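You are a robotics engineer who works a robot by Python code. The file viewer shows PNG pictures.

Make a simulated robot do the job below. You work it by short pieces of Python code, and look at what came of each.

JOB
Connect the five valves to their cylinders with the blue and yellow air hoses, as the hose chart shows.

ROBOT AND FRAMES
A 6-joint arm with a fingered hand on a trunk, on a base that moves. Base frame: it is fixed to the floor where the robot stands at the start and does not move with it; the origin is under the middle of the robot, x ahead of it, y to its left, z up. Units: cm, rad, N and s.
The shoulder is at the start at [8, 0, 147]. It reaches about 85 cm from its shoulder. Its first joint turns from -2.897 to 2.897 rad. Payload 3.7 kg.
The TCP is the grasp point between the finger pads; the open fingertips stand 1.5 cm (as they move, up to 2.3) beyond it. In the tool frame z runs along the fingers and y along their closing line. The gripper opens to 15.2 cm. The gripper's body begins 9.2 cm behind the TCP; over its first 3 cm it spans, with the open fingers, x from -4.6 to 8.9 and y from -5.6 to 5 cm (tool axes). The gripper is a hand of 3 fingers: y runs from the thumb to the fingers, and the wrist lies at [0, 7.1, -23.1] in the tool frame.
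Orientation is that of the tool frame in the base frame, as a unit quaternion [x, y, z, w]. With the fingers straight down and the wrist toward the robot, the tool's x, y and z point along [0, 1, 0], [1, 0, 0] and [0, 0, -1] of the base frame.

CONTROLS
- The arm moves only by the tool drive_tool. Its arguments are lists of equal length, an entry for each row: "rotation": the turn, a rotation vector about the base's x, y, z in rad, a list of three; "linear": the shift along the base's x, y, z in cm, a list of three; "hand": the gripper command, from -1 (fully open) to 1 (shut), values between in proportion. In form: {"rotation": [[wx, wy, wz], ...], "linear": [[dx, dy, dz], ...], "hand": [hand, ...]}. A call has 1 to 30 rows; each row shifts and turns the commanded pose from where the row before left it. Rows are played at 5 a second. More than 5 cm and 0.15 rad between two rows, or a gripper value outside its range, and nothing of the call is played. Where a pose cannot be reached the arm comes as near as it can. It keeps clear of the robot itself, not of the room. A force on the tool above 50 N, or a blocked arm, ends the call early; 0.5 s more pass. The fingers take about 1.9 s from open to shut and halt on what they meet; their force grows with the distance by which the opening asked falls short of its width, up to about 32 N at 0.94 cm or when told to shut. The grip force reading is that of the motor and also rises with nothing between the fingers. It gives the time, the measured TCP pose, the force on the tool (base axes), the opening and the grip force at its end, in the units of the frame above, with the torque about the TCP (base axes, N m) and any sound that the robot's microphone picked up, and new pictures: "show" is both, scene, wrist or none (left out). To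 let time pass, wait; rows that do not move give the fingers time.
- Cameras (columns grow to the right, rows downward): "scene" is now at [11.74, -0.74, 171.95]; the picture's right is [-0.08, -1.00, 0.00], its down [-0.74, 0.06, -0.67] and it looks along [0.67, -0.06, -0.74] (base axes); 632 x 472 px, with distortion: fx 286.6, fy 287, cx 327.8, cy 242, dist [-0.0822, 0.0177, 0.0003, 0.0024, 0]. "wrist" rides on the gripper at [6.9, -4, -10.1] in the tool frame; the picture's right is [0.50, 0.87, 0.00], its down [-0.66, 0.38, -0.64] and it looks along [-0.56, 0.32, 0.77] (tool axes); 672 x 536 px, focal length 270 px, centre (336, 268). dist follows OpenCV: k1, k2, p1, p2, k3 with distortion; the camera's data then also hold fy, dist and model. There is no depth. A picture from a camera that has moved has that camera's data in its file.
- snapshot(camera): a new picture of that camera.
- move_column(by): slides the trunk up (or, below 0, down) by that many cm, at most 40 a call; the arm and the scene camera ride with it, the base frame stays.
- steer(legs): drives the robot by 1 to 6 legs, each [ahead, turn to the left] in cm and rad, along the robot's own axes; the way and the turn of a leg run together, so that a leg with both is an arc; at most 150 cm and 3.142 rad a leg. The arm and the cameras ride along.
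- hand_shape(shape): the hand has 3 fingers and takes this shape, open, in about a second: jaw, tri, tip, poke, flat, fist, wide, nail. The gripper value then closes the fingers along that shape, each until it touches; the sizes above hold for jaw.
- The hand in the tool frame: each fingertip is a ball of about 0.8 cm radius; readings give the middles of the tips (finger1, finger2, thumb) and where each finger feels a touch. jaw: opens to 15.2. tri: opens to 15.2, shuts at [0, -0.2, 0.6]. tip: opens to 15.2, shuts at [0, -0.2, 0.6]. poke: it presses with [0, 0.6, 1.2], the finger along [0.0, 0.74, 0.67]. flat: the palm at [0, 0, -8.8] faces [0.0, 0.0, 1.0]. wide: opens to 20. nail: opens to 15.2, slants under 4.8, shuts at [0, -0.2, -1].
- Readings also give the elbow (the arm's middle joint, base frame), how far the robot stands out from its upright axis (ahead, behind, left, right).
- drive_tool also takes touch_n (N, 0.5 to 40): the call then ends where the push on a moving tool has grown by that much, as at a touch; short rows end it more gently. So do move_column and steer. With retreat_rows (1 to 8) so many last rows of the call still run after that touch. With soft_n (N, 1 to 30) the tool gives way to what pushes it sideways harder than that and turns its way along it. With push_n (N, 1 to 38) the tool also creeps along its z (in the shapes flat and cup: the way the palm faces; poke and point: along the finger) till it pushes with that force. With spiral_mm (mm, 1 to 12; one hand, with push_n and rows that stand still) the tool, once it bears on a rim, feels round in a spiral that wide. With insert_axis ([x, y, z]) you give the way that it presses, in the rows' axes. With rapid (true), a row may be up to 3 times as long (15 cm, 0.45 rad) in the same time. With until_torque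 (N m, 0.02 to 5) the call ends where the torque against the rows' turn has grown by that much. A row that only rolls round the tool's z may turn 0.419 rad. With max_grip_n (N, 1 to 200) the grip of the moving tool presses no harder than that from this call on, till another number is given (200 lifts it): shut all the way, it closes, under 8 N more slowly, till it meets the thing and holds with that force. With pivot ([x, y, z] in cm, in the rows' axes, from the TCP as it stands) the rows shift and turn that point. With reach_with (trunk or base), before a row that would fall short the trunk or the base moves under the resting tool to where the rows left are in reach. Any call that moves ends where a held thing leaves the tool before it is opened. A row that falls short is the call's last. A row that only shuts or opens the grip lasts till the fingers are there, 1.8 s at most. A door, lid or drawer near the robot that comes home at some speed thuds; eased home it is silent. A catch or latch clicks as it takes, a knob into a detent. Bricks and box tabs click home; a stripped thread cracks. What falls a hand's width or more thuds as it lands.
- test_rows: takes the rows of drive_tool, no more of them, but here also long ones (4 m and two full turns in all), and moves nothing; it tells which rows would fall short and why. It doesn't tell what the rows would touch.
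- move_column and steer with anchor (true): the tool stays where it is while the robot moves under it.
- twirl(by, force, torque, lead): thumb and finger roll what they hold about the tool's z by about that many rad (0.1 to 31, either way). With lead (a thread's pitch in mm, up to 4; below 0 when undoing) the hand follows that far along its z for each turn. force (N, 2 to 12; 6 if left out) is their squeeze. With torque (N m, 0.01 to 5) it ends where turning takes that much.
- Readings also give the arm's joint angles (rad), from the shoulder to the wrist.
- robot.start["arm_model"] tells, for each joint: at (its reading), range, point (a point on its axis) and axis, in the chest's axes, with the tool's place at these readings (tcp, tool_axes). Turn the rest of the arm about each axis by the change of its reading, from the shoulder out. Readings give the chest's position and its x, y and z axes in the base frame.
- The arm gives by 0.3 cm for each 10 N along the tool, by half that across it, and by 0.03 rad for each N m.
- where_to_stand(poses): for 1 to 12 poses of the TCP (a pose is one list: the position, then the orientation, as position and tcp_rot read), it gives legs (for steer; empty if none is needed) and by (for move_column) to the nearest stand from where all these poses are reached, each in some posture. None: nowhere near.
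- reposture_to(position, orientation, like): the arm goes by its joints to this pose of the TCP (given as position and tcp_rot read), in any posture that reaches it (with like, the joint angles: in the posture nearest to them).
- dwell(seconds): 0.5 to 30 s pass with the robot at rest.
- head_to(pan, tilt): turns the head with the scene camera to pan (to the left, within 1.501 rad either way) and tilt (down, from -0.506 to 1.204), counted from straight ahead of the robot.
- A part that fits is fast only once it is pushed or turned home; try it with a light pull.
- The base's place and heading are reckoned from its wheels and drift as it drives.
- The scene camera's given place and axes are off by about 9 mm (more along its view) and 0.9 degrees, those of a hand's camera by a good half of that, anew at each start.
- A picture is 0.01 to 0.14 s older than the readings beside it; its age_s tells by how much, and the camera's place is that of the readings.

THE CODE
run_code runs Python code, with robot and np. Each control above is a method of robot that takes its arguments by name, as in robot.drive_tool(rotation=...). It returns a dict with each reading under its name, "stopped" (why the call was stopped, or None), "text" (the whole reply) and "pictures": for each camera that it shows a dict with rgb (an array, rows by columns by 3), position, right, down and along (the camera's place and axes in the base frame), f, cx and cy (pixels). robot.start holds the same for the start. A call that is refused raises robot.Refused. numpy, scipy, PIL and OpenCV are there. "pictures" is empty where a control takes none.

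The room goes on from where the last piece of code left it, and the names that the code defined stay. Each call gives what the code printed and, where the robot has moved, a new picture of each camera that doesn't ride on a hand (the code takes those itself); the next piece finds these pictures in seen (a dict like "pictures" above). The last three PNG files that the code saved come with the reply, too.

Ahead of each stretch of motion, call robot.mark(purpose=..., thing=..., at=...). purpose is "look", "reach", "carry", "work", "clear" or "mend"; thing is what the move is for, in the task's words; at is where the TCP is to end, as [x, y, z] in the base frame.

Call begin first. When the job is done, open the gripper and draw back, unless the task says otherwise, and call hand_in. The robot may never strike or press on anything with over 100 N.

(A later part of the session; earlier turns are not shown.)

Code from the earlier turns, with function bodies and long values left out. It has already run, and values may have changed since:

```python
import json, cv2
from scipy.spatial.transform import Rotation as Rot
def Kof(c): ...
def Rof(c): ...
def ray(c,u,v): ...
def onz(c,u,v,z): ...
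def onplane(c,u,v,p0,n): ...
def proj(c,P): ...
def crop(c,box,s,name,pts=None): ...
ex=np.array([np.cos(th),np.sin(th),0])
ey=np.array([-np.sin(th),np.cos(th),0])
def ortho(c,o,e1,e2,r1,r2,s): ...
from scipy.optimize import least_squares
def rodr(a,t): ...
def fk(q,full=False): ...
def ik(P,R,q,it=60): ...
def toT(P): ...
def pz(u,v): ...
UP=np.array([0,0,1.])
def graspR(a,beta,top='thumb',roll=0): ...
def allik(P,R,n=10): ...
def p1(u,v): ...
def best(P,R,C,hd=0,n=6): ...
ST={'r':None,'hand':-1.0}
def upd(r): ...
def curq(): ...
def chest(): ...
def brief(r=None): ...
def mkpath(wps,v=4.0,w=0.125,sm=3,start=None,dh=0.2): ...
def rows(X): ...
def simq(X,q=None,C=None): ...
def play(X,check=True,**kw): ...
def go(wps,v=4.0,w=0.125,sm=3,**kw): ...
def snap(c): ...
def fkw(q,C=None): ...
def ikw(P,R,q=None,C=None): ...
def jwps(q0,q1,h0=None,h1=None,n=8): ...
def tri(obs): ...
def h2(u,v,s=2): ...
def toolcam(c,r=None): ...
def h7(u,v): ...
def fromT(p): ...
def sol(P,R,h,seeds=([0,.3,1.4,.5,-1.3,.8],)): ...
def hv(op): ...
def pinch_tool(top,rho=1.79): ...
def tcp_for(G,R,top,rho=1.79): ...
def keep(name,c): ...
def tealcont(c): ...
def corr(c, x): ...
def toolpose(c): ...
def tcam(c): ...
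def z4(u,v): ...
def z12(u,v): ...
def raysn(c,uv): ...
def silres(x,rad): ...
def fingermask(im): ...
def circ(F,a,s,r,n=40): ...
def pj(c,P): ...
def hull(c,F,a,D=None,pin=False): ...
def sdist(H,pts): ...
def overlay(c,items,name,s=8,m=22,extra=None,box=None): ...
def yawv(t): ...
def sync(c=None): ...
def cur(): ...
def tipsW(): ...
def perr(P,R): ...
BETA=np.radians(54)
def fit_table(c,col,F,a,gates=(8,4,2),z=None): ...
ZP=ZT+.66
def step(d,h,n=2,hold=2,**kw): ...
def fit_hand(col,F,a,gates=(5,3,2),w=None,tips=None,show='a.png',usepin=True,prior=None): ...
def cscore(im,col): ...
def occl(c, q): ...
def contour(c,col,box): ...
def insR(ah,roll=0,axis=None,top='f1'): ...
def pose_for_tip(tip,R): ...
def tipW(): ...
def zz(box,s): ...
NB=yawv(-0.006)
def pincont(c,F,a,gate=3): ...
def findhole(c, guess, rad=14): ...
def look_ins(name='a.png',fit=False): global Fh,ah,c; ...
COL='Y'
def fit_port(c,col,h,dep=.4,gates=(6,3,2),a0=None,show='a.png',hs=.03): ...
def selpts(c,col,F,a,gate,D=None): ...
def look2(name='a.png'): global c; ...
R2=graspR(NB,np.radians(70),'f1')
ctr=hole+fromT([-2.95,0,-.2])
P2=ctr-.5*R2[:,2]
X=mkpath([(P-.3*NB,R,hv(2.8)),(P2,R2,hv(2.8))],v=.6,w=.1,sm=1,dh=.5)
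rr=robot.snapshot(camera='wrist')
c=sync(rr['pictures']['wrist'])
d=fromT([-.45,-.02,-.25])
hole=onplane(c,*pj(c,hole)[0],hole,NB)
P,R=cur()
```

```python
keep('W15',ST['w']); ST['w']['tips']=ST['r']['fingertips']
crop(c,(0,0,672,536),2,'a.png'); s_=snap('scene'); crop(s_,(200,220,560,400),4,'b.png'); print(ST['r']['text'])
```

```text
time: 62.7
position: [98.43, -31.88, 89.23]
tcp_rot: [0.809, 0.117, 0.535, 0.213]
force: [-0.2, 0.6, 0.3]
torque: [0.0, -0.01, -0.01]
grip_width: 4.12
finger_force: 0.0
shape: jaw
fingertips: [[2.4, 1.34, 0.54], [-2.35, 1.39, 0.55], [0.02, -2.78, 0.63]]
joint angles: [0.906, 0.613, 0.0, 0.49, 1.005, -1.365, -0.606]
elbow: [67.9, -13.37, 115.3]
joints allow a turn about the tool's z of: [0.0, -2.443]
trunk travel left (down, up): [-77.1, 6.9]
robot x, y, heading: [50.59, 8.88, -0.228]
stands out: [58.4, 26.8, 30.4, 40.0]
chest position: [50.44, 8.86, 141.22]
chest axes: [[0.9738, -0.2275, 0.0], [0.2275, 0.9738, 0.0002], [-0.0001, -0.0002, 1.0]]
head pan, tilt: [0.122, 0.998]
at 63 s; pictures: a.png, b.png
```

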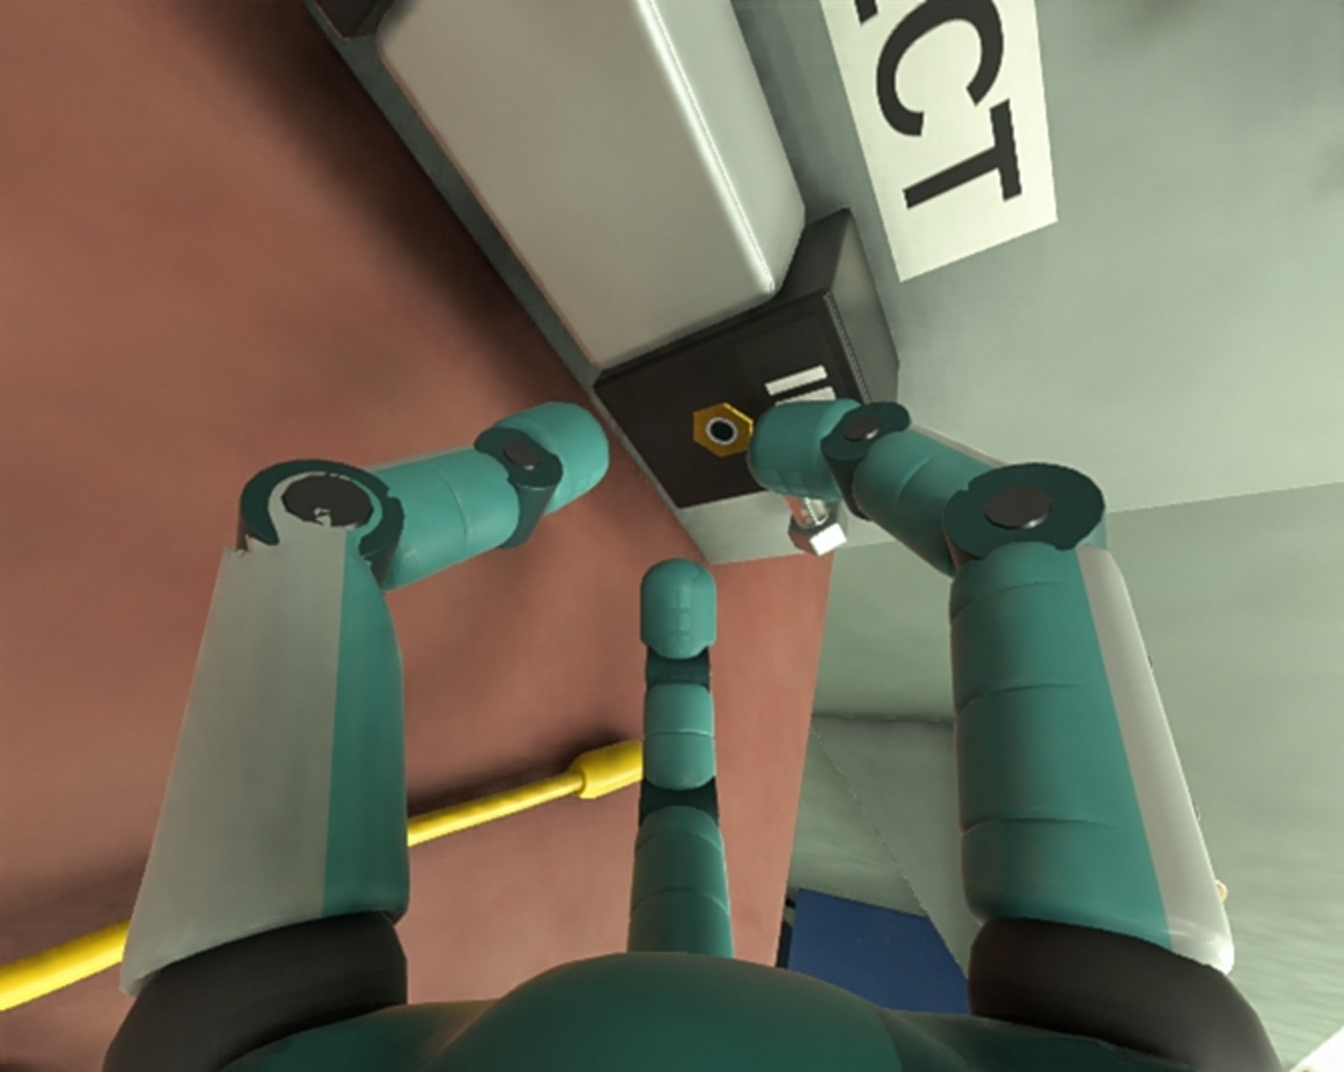

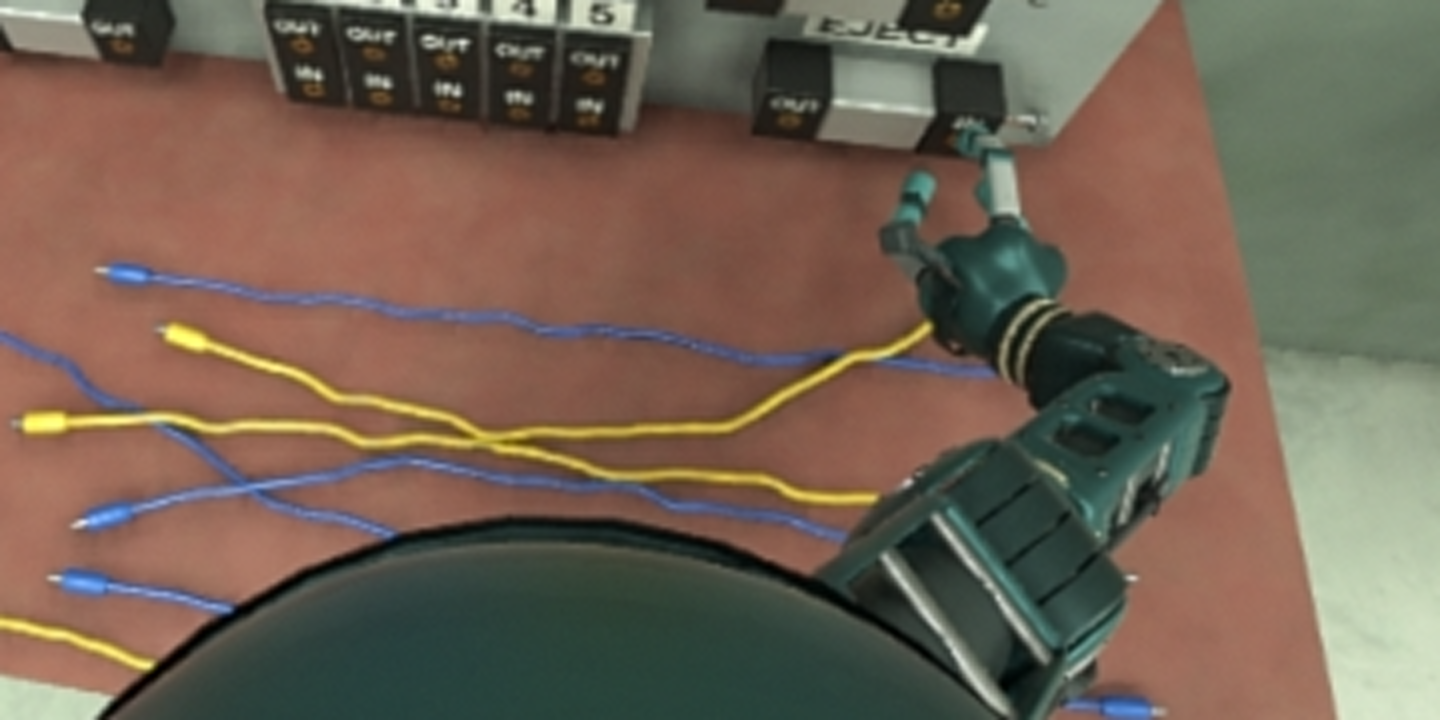

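```python
A=onz(c,*h2(578,781),ZP); B=onz(c,*h2(640,760),ZP); a=(B-A)/np.linalg.norm(B-A); F=A+2.86*a; print(toT(F),toT(a))
F,a,q,e=fit_table(c,'Y',F,a,gates=(5,3)); print(toT(F),toT(a),e,len(q))
ZTOUCH=82.88
def pickpose(F,a,beta=None,back=2.15,top='f1'):
    R=graspR(a,BETA if beta is None else beta,top); G=F-back*a; G[2]=ZTOUCH+(F[2]-ZP)
    P=G-R@pinch_tool(top,1.6); P[2]=(G-R@pinch_tool(top,2.1))[2]
    return P,R
Pg,Rg=pickpose(F,a)
P,R=cur()
X=mkpath([(P-3*NB-.5*UP,R,hv(2.6)),(Pg+1.3*UP,Rg,hv(2.6))],v=2.5,w=.12)
qs,es=simq(X); print(np.c_[qs,es,toT(X[:,:3])][::2])
```

```text
[100.64 -17.59  82.56] [ 0.58 -0.82  0.  ]
[100.7  -17.51  82.56] [ 0.58 -0.81  0.  ] 0.5574833754293811 83
[[  0.91   0.63   0.45   1.01  -1.35  -0.63   0.   102.89  -8.67  89.05]
 [  0.94   0.53   0.63   0.99  -1.4   -0.55   0.   101.1   -8.85  88.67]
 [  0.94   0.4    0.86   0.98  -1.36  -0.34   0.    99.8  -10.05  87.93]
 [  0.89   0.33   1.     0.95  -1.21  -0.07   0.    99.7  -11.67  87.2 ]
 [  0.83   0.3    1.07   0.87  -1.05   0.21   0.    99.6  -13.3   86.47]
 [  0.75   0.31   1.08   0.73  -0.9    0.52   0.    99.5  -14.93  85.75]
 [  0.72   0.33   1.05   0.64  -0.84   0.69   0.    99.45 -15.74  85.38]]
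at 63 s; pictures: none, as the robot has not moved
```

```python
robot.mark(purpose="mend",thing="yellow air hose, right plug",at=Pg.tolist())
r=play(X); brief(); c=sync(); print(perr(Pg+1.3*UP,Rg))
F,a,q,e=fit_table(c,'Y',F,a); print(toT(F),toT(a),e,len(q))
overlay(c,[(F,a,q)],'a.png',7,45,extra=[[t] for t in tipsW()]);
```

```text
t 65.8 stop None P [93.39, -38.1, 85.4] F [0.7, 0.7, -0.1] w 2.59 ff 0.1 q [0.716, 0.326, 0.0, 1.068, 0.632, -0.84, 0.696] chest z 141.22
   fingertips [[1.73, 1.06, 0.57], [-1.78, 1.04, 0.61], [-0.01, -2.21, 0.59]]
   joints allow a turn about the tool's z of [1.047, -4.538]
(array([0.1 , 0.03, 0.15]), array([-0.18, -0.24,  0.  ]))
[100.74 -17.37  82.56] [ 0.71 -0.7   0.  ] 0.9003052327594443 54
at 66 s; pictures: scene, a.png
```

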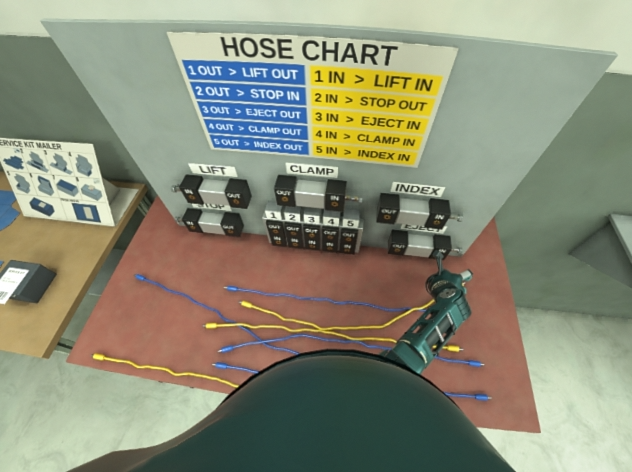

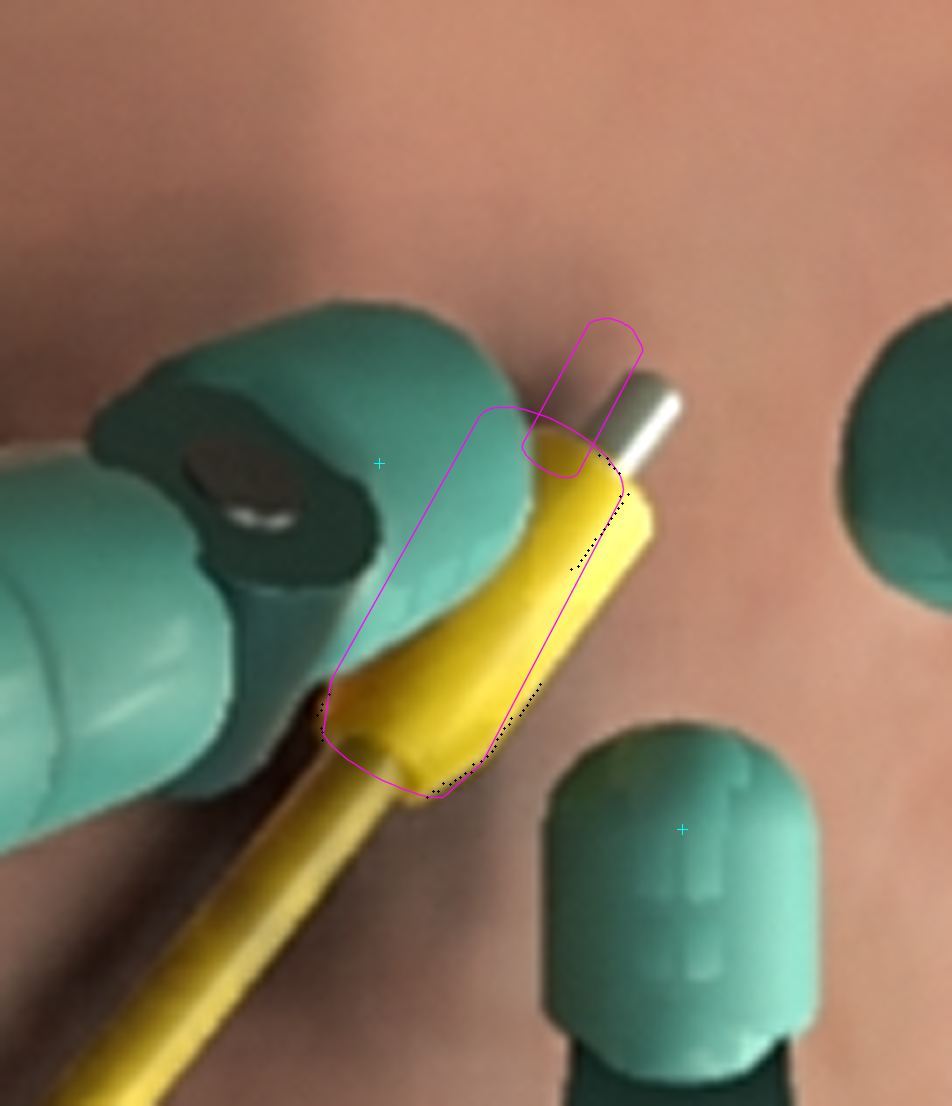

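```python
def cscore(im,col):
    a=im.astype(float); s=a.sum(2)+30; R_,G_,B_=a[...,0],a[...,1],a[...,2]
    if col=='Y': return np.minimum(np.minimum((G_-B_)/(np.maximum(R_-B_,0)+12)/.52,(G_-B_)/s/0.1),1+(R_-G_+6)/s/0.03)
    return ((B_-G_)/s+0.02)/0.105
def fit_table(c,col,F,a,gates=(8,4,2),z=None,pin=True):
    z=F[2] if z is None else z
    t=toT(F); v=np.array([t[0],t[1],np.arctan2(a@ey,a@ex)]); un=lambda v:(fromT([v[0],v[1],z]),yawv(v[2]))
    for g in gates:
        q=selpts(c,col,*un(v),g); qp=pincont(c,*un(v),2) if (pin and g<=3) else np.zeros((0,2))
        s=least_squares(lambda v:np.r_[sdist(hull(c,*un(v))[1],q),sdist(hull(c,*un(v),pin=True)[1],qp)],v,loss='soft_l1',f_scale=.5); v=s.x
    return *un(v),np.r_[q,qp],np.sqrt(np.mean(s.fun**2))
F,a,q,e=fit_table(c,'Y',F,a,gates=(10,6,3,2)); print(toT(F),toT(a),e,len(q))
overlay(c,[(F,a,q)],'a.png',7,45,extra=[[t] for t in tipsW()]);
```

```text
[100.43 -17.67  82.56] [ 0.58 -0.82  0.  ] 0.5051799237051638 114
at 66 s; pictures: a.png
```

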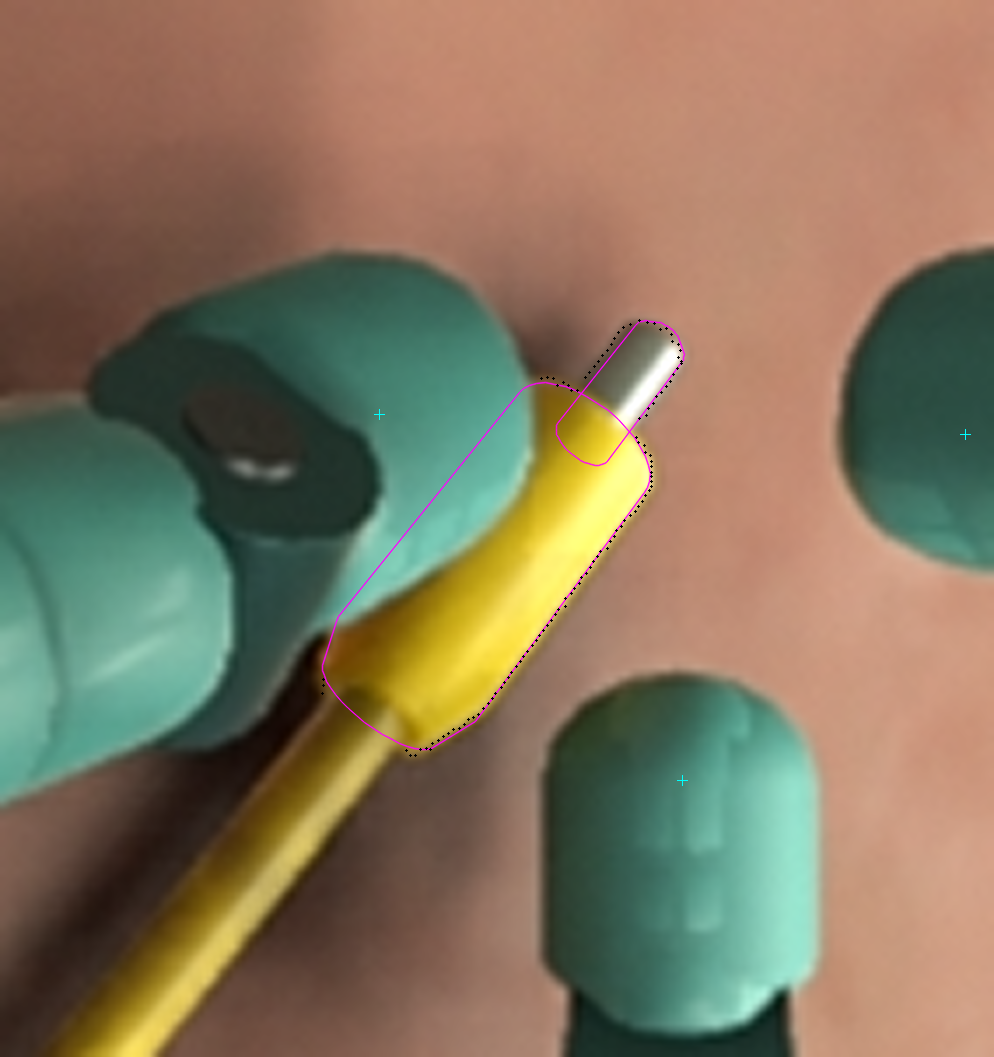

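```python
def grab(F,a,press=.7,grip=6,back=2.15):
    Pg,Rg=pickpose(F,a,back=back); P,R=cur()
    d=Pg-P; rv=Rot.from_matrix(Rg@R.T).as_rotvec(); dh=d-UP*d[2]
    n=max(2,int(np.ceil(np.linalg.norm(rv)/.12)))
    lin=[(dh/n+UP*d[2]*.6/n).tolist()]*n+[(UP*d[2]*.4).tolist()]+[[0,0,-press*k] for k in (.3,.3,.25,.15)]+[[0,0,0]]*2
    rot=[(rv/n).tolist()]*n+[[0,0,0]]*7
    r=upd(robot.drive_tool(rotation=rot,linear=lin,hand=[ST['hand']]*(n+1)+[hv(2.0)]+[1]*5,max_grip_n=grip)); ST['hand']=1.; brief()
    c=sync(); ST['w']['tips']=r['fingertips']; print('tips',toT(tipsW()).round(2).tolist()); return c
robot.mark(purpose="mend",thing="yellow air hose, right plug",at=pickpose(F,a)[0].tolist())
c=grab(F,a)
P,R=cur(); Fh,ah=fit_hand('Y',R.T@(F-P),R.T@a); print(toT(P+R@Fh),toT(R@ah))
```

```text
t 68.1 stop None P [92.99, -38.25, 83.77] F [1.4, 0.3, 8.1] w 1.47 ff 6.2 q [0.726, 0.354, 0.0, 0.951, 0.684, -0.773, 0.609] chest z 141.22
   mean force [0.47, 0.94, 8.21]
   fingertips [[0.63, 0.29, 0.5], [-1.32, 0.82, 0.49], [-0.02, -1.5, 0.54]]
   touch [[0.22, 0.33, 1.35], [-1.09, 0.11, 0.59], [-0.42, -1.27, 0.77]]
   joints allow a turn about the tool's z of [1.222, -2.269]
tips [[99.61, -16.73, 84.07], [97.96, -16.88, 82.92], [100.14, -15.36, 82.85]]
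inhand F [0.11 0.16 2.28] a [0.46 0.29 0.84] tilt 32.8 beta 57.2 d [1.4  1.34 1.34] back [1.22 1.98 2.  ] n 35 28 rms 0.51
[100.16 -17.76  82.62] [ 0.56 -0.82 -0.05]
at 68 s; pictures: scene, a.png
```

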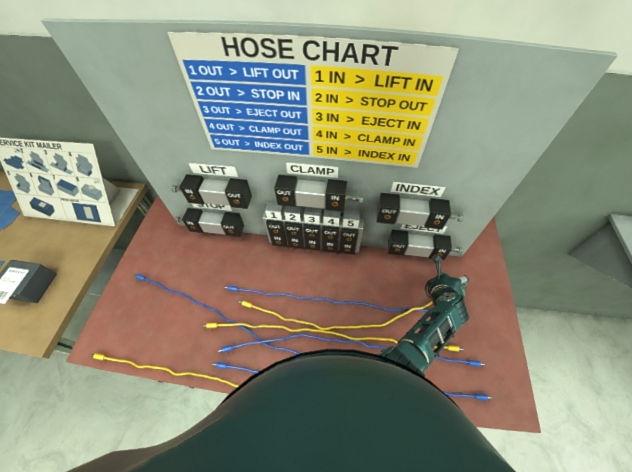

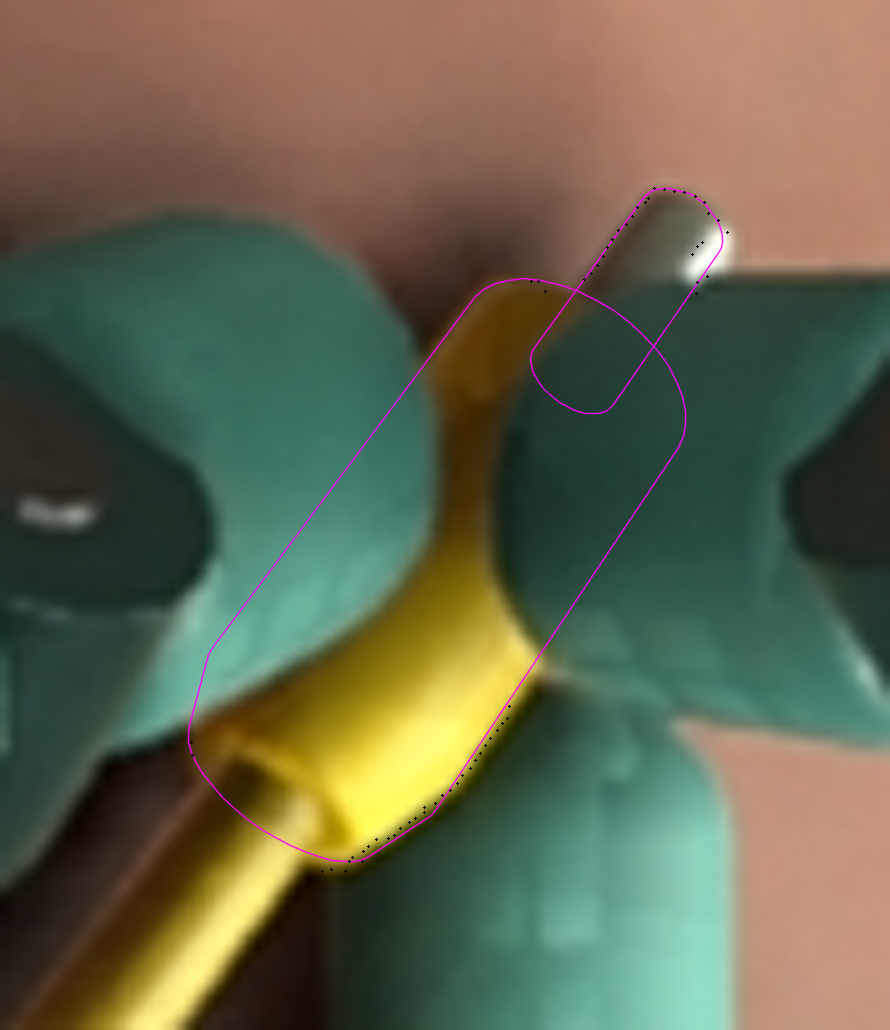

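```python
PORT={'EJECT_IN':fromT([106.2,-8.72,89.25])}
hole=PORT['EJECT_IN']
Ri=insR(ah); Pi=pose_for_tip(hole-1.0*NB,Ri); P,R=cur()
robot.mark(purpose="carry",thing="yellow air hose to EJECT IN",at=pose_for_tip(hole+1.3*NB,Ri).tolist())
off=-.25*UP   # the commanded pose lies this far under the measured one while the tips press on the table
X=mkpath([(P+1.5*UP,R,1,.7),(Pi-2*NB,Ri,1,2.5),(Pi,Ri,1,1.2)],w=.11,start=(P+off,R))
r=play(X); brief(); c=sync(); print(perr(Pi,Ri))
Fh,ah=fit_hand('Y',Fh,ah,show=None)
hole=findhole(c,hole,6); P,R=cur(); print(toT(hole),toT(tipW()-hole),toT(R@ah))
overlay(c,[(P+R@Fh,R@ah)],'a.png',10,box=(300,180,400,290),extra=[circ(hole,NB,0,.31)]);
```

```text
t 71.6 stop None P [97.51, -31.55, 90.16] F [0.1, -0.4, -0.3] w 1.35 ff 3.7 q [0.871, 0.553, 0.0, 0.838, 0.798, -1.585, -0.202] chest z 141.03
   fingertips [[0.57, 0.36, 0.44], [-1.24, 0.72, 0.54], [-0.02, -1.5, 0.54]]
   touch [[-0.08, 0.04, 0.91], [-0.99, 0.18, 0.6], [-0.39, -0.97, 0.53]]
   joints allow a turn about the tool's z of [2.967, -2.793]
(array([-0.06,  0.21, -0.24]), array([ 0.08,  0.8 , -0.28]))
inhand F [-0.01  0.13  2.35] a [0.4  0.31 0.87] tilt 30.0 beta 60.2 d [1.48 1.27 1.28] back [1.35 1.87 2.07] n 48 21 rms 0.28
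[106.2   -8.82  89.11] [-1.09  0.2  -0.35] [ 1.   -0.06 -0.07]
at 72 s; pictures: scene, a.png
```

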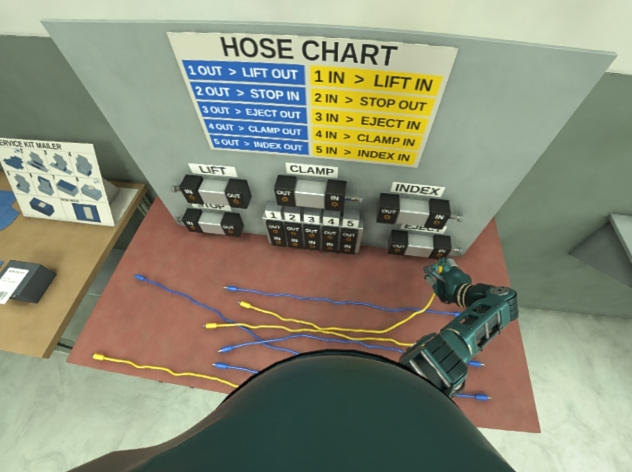

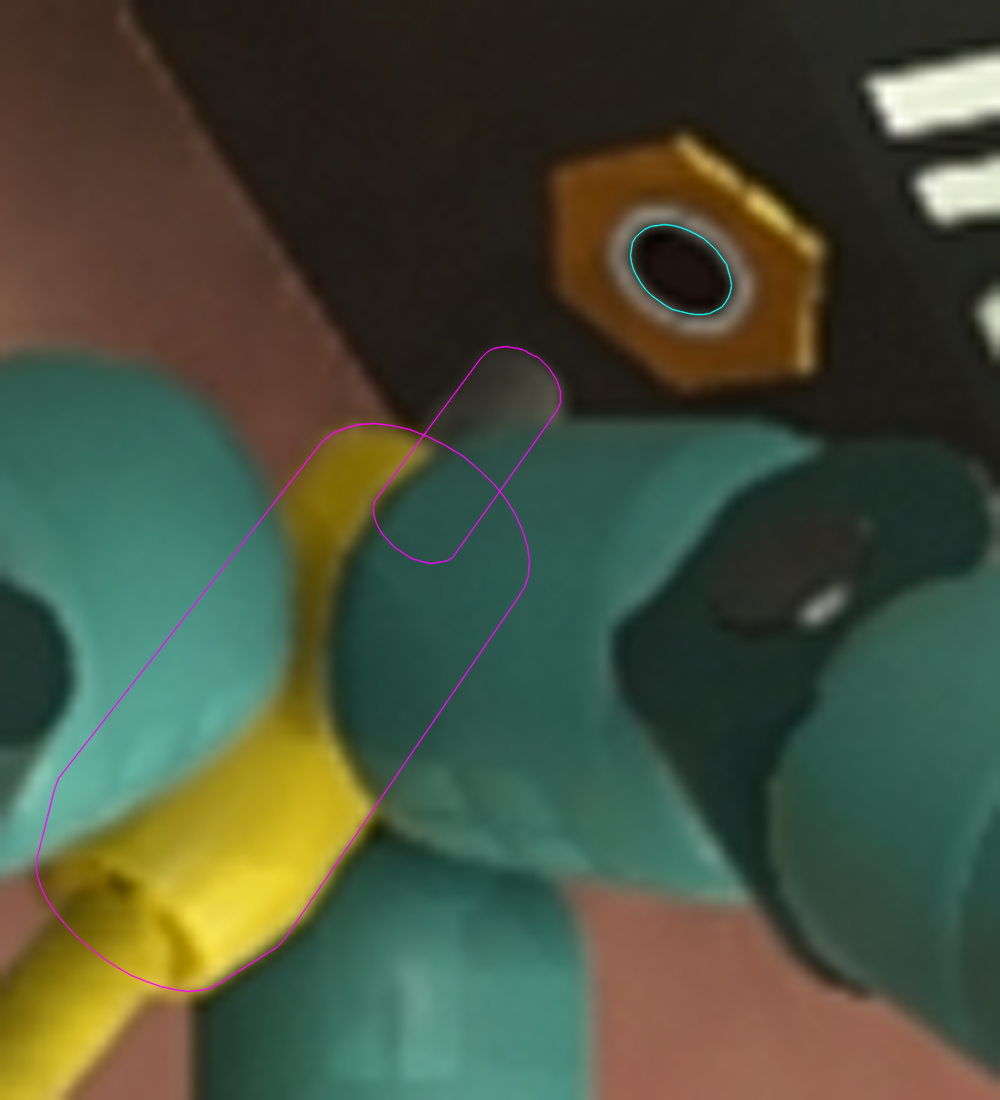

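```python
def findhole2(c,guess,R0=.4):
    # like findhole, but ignores what the plug and fingers cover
    im=cv2.GaussianBlur(c['rgb'].astype(np.float32),(0,0),.5); u=np.cross(UP,NB); P_,R_=cur()
    Hs=[hull(c,P_+R_@Fh,R_@ah,pin=k)[1] for k in (True,False)]
    fm=cv2.dilate(cv2.morphologyEx((fingermask(c['rgb'])&(c['rgb'][...,1].astype(int)-c['rgb'][...,0]>15)).astype(np.uint8),cv2.MORPH_OPEN,np.ones((5,5),np.uint8)),np.ones((3,3),np.uint8)).astype(np.float32)
    t=np.linspace(0,2*np.pi,48,endpoint=False); ring=np.outer(np.cos(t),u)+np.outer(np.sin(t),UP)
    def score(P):
        uv=pj(c,np.vstack([P+ring*r_ for r_ in (.24,.38,.54)])).astype(np.float32)
        v=cv2.remap(im,uv[:,0][None],uv[:,1][None],cv2.INTER_LINEAR)[0].reshape(3,48,3)
        ok=((sdist(Hs[0],uv)>.8)&(sdist(Hs[1],uv)>.8)&(cv2.remap(fm,uv[:,0][None],uv[:,1][None],cv2.INTER_LINEAR)[0]<.5)).reshape(3,48)
        b=np.minimum(v[...,2],150)
        return ((b[1]-b[2])*(ok[1]&ok[2])).sum()+((b[1]-b[0])*(ok[1]&ok[0])).sum()
    P=np.array(guess,float)
    for R1,st in ((R0,.05),(.06,.015)):
        g=np.arange(-R1,R1+1e-6,st); P=max((P+u*i+UP*j for i in g for j in g),key=score)
    return P
def aim(gap,name='a.png',v=.6):
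    global hole,c,Fh,ah
    Ri=insR(ah,ROLL); r=go([(pose_for_tip(hole-gap*NB,Ri),Ri,1)],v=v,sm=1); c=sync()
    Fh,ah=fit_hand(COL,Fh,ah,show=None,prior=.15)
    hole=findhole2(c,hole); P,R=cur(); print('hole',toT(hole),'tip-hole',toT(tipW()-hole),'axis',toT(R@ah),'F',r['force'])
    overlay(c,[(P+R@Fh,R@ah)],name,10,box=(300,180,400,290),extra=[circ(hole,NB,0,.31)])
ROLL=0
robot.mark(purpose="work",thing="push the yellow plug into EJECT IN",at=pose_for_tip(hole+1.3*NB,Ri).tolist())
aim(.25)
```

```text
inhand F [0.01 0.17 2.3 ] a [0.41 0.33 0.85] tilt 31.8 beta 58.4 d [1.46 1.28 1.28] back [1.29 1.83 2.06] n 49 17 rms 0.22
hole [106.2   -8.85  89.25] tip-hole [-0.3  -0.16  0.1 ] axis [ 1.   -0.02  0.03] F [0.1, 0.2, -0.1]
at 73 s; pictures: scene, a.png
```

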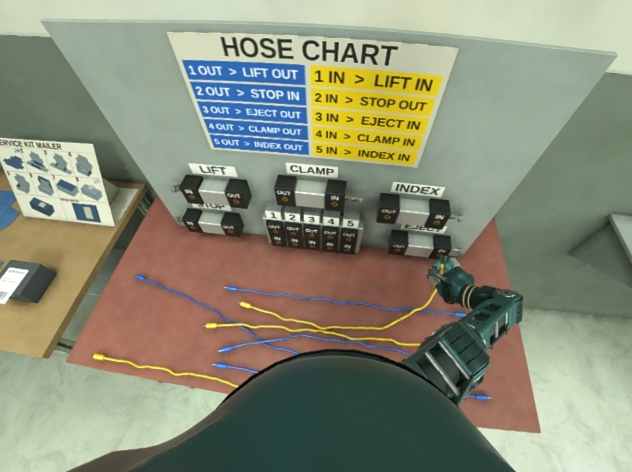

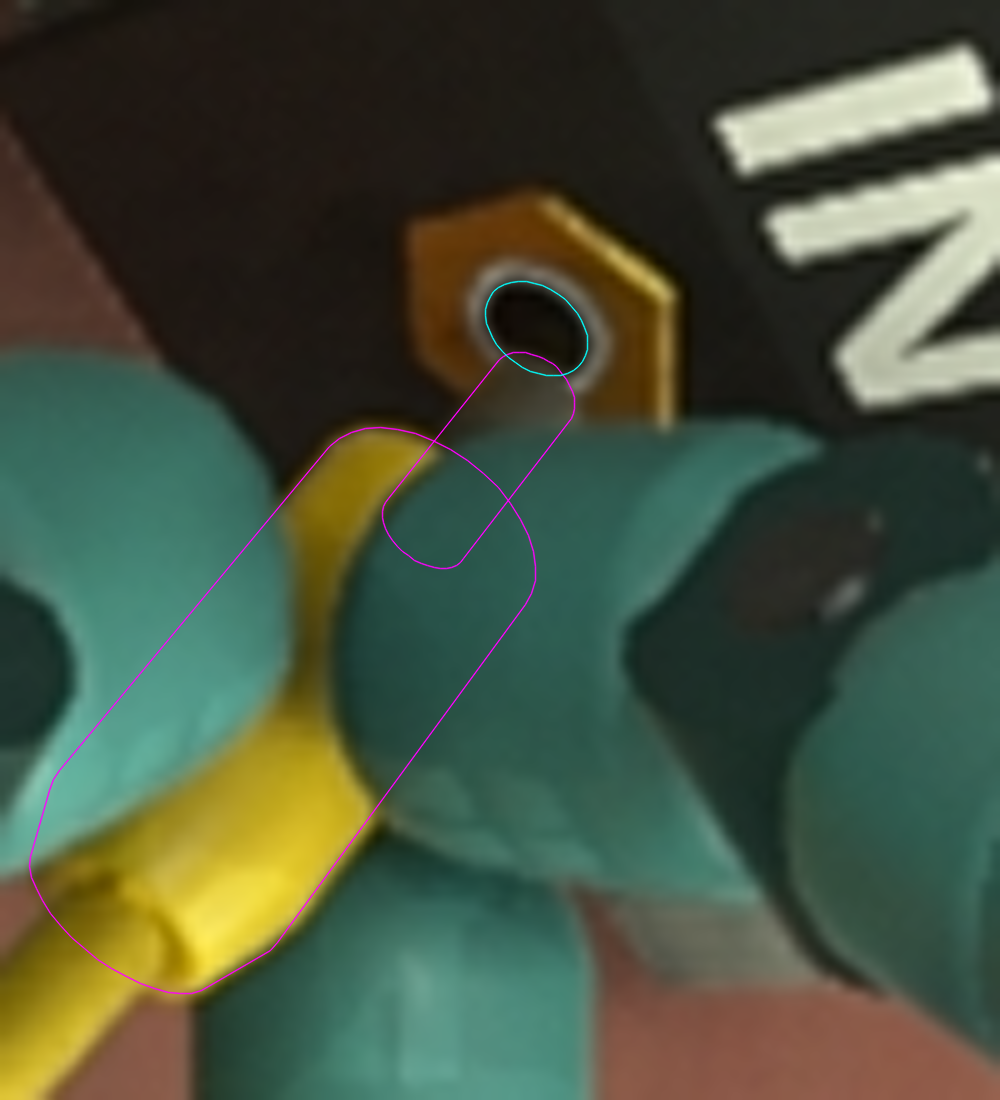

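```python
def feed(adv,name='a.png',n=2,hold=2,lat=True,**kw):
    global hole,c,Fh,ah
    e=hole-tipW(); e=(e-NB*(e@NB)) if lat else np.zeros(3)
    lin=([e.tolist()] if lat else [])+[(adv/n*NB).tolist()]*n+[[0,0,0]]*hold
    r=upd(robot.drive_tool(rotation=[[0,0,0]]*len(lin),linear=lin,hand=[1]*len(lin),**kw)); brief(); c=sync()
    Fh,ah=fit_hand(COL,Fh,ah,show=None,prior=.15,usepin=False)
    hole=findhole2(c,hole,.25); P,R=cur(); print('hole',toT(hole),'tip-hole',toT(tipW()-hole),'axis',toT(R@ah),'F',toT(np.array(r.get('mean force',r['force']))))
    overlay(c,[(P+R@Fh,R@ah)],name,10,box=(300,180,400,290),extra=[circ(hole,NB,0,.31)])
feed(.7,n=3)
```

```text
t 74.4 stop stopped in row 6: the held thing left the tool; the commanded pose is now the measured one P [98.85, -32.22, 90.15] F [0.3, 0.2, 0.7] w 0.16 ff 0.0 q [0.88, 0.696, 0.0, 0.504, 0.853, -1.499, -0.412] chest z 141.03
   mean force [-0.63, -0.12, -0.2]
   fingertips [[0.47, 0.24, 0.65], [-1.04, 0.61, 0.72], [-0.03, -1.13, 0.6]]
   joints allow a turn about the tool's z of [0.175, -2.618]
   stopped in row 6 the held thing left the tool; the commanded pose is now the measured one
numpy/_core/fromnumeric.py:3860: RuntimeWarning: Mean of empty slice.
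  return _methods._mean(a, axis=axis, dtype=dtype,
numpy/_core/_methods.py:144: RuntimeWarning: invalid value encountered in scalar divide
  ret = ret.dtype.type(ret / rcount)
inhand F [-0.08  0.14  2.35] a [0.42 0.33 0.84] tilt 32.7 beta 57.6 d [1.36 1.08 1.08] back [1.16 1.62 1.87] n 0 0 rms nan
hole [106.2   -8.75  89.3 ] tip-hole [ 0.45 -0.12 -0.25] axis [ 1.   -0.02  0.04] F [-0.59 -0.26 -0.2 ]
at 75 s; pictures: scene, a.png
```

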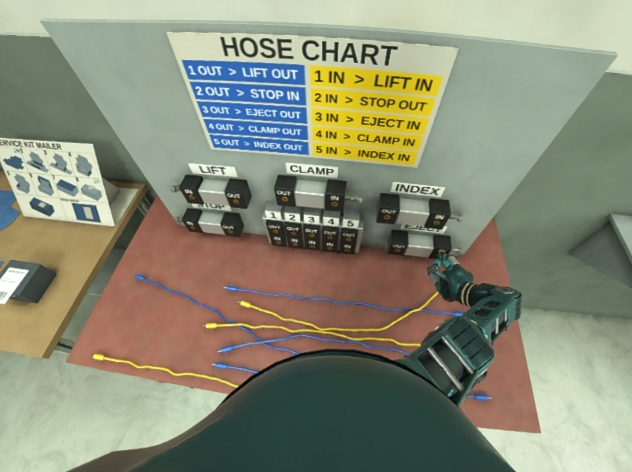

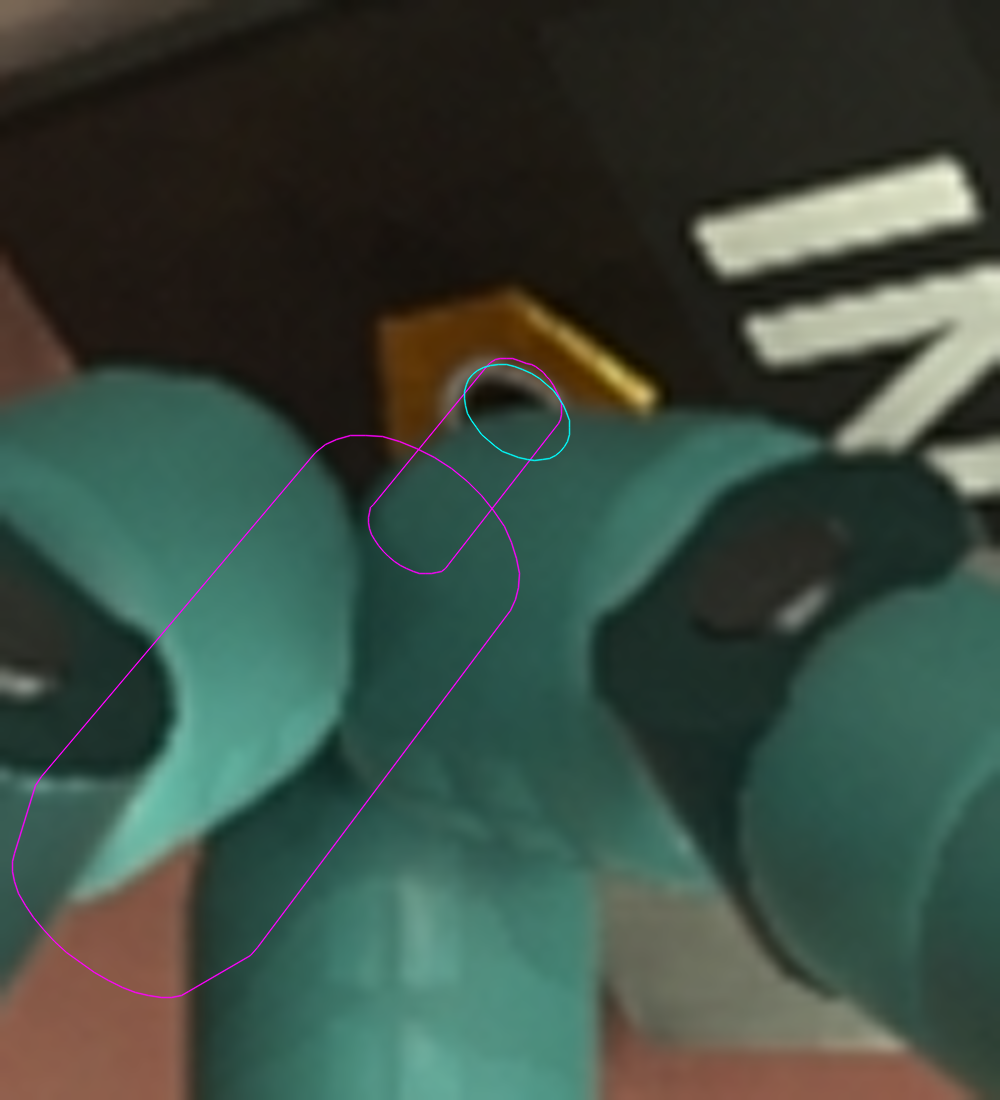

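```python
crop(c,(0,0,672,536),2,'a.png');
```

```text
at 75 s; pictures: a.png
```

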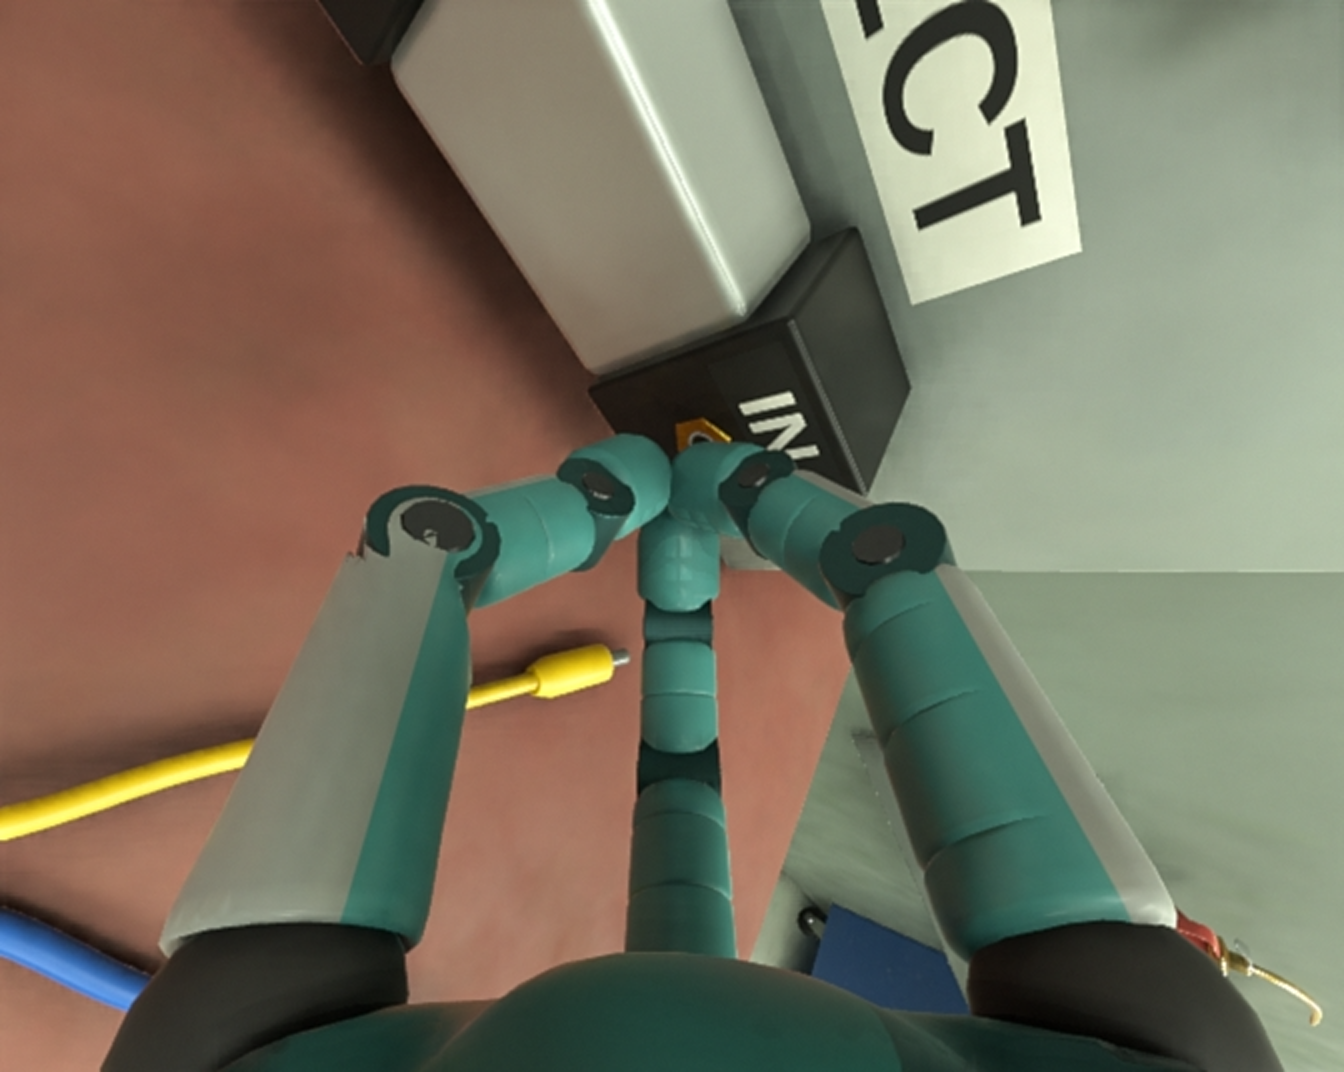

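```python
def guess_plug(c,rear,tip,z=None):
    z=ZP if z is None else z
    A=onz(c,*rear,z); B=onz(c,*tip,z); a=(B-A)/np.linalg.norm(B-A); print('len',np.linalg.norm(B-A).round(2)); return (A+B)/2+(2.86-2.08)*a,a
F,a=guess_plug(c,h2(534,681),h2(626,657)); F,a,q,e=fit_table(c,'Y',F,a,gates=(5,3)); print(toT(F),toT(a),e,len(q))
Pg,Rg=pickpose(F,a); P,R=cur()
robot.mark(purpose="mend",thing="yellow air hose, right plug",at=Pg.tolist())
r=go([(P-3*NB,R,.8),(Pg+6.3*UP,Rg,hv(2.6))],v=2.5,w=.12)
upd(robot.move_column(by=-5)); brief(); c=sync(); print(perr(Pg+1.3*UP,Rg))
F,a,q,e=fit_table(c,'Y',F,a,gates=(10,6,3,2)); print(toT(F),toT(a),e,len(q))
keep('H3',ST['w']); ST['w']['tips']=ST['r']['fingertips']
overlay(c,[(F,a,q)],'a.png',7,45,extra=[[t] for t in tipsW()]);
```

```text
len 4.1
[102.68 -14.97  82.56] [ 0.74 -0.67  0.  ] 0.5102470667014429 140
t 78.3 stop None P [95.65, -36.22, 85.43] F [0.3, -0.3, 0.1] w 2.53 ff 0.1 q [0.74, 0.316, 0.0, 1.274, 0.661, -1.145, 0.604] chest z 136.24
   fingertips [[1.84, 0.97, 0.6], [-1.81, 1.08, 0.58], [-0.01, -2.11, 0.61]]
(array([0.2 , 0.14, 0.08]), array([ 0.04, -0.07,  0.11]))
[102.58 -14.97  82.56] [ 0.74 -0.67  0.  ] 0.5528230631893709 108
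at 78 s; pictures: scene, a.png
```

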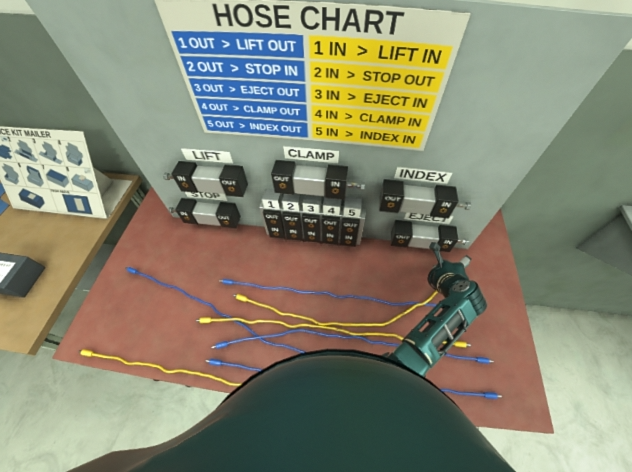

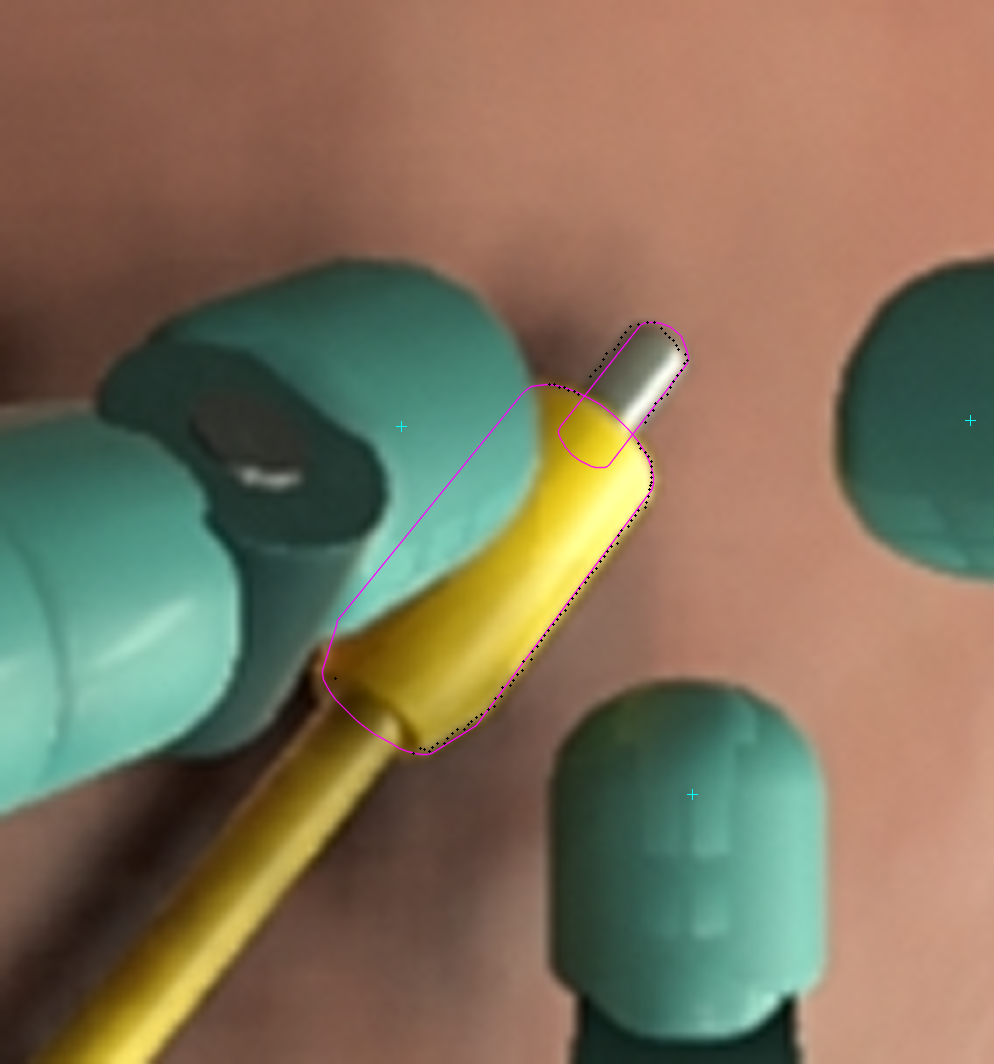

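```python
def grab(F,a,press=.7,grip=6,back=2.15,op=0.):
    Pg,Rg=pickpose(F,a,back=back); P,R=cur()
    d=Pg-P; rv=Rot.from_matrix(Rg@R.T).as_rotvec(); dh=d-UP*d[2]
    n=max(2,int(np.ceil(np.linalg.norm(rv)/.12)))
    lin=[(dh/n+UP*d[2]*.6/n).tolist()]*n+[(UP*d[2]*.4).tolist()]+[[0,0,-press*k] for k in (.3,.3,.25,.15)]+[[0,0,0]]*2
    rot=[(rv/n).tolist()]*n+[[0,0,0]]*7
    r=upd(robot.drive_tool(rotation=rot,linear=lin,hand=[ST['hand']]*(n+1)+[hv(2.0)]+[hv(op)]*5,max_grip_n=grip)); ST['hand']=hv(op); brief()
    c=sync(); ST['w']['tips']=r['fingertips']; print('tips',toT(tipsW()).round(2).tolist()); return c
robot.mark(purpose="mend",thing="yellow air hose, right plug",at=pickpose(F,a)[0].tolist())
c=grab(F,a,grip=9,op=1.35)
P,R=cur(); crop(c,(280,190,400,310),8,'a.png',proj(c,tipsW()));
```

```text
t 80.2 stop None P [95.32, -36.15, 83.79] F [1.0, 2.5, 6.9] w 1.98 ff 9.1 q [0.747, 0.323, 0.0, 1.192, 0.693, -1.087, 0.541] chest z 136.18
   mean force [0.3, 1.97, 6.81]
   fingertips [[0.49, 0.26, 0.11], [-1.3, 0.73, 0.42], [0.01, -1.39, 0.48]]
   touch [[0.11, 0.15, 0.88], [-1.15, 0.19, 0.46], [-0.3, -1.14, 0.84]]
   joints allow a turn about the tool's z of [1.745, -4.189]
tips [[101.3, -13.73, 84.2], [100.05, -14.35, 82.95], [101.78, -12.56, 82.97]]
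at 80 s; pictures: scene, a.png
```

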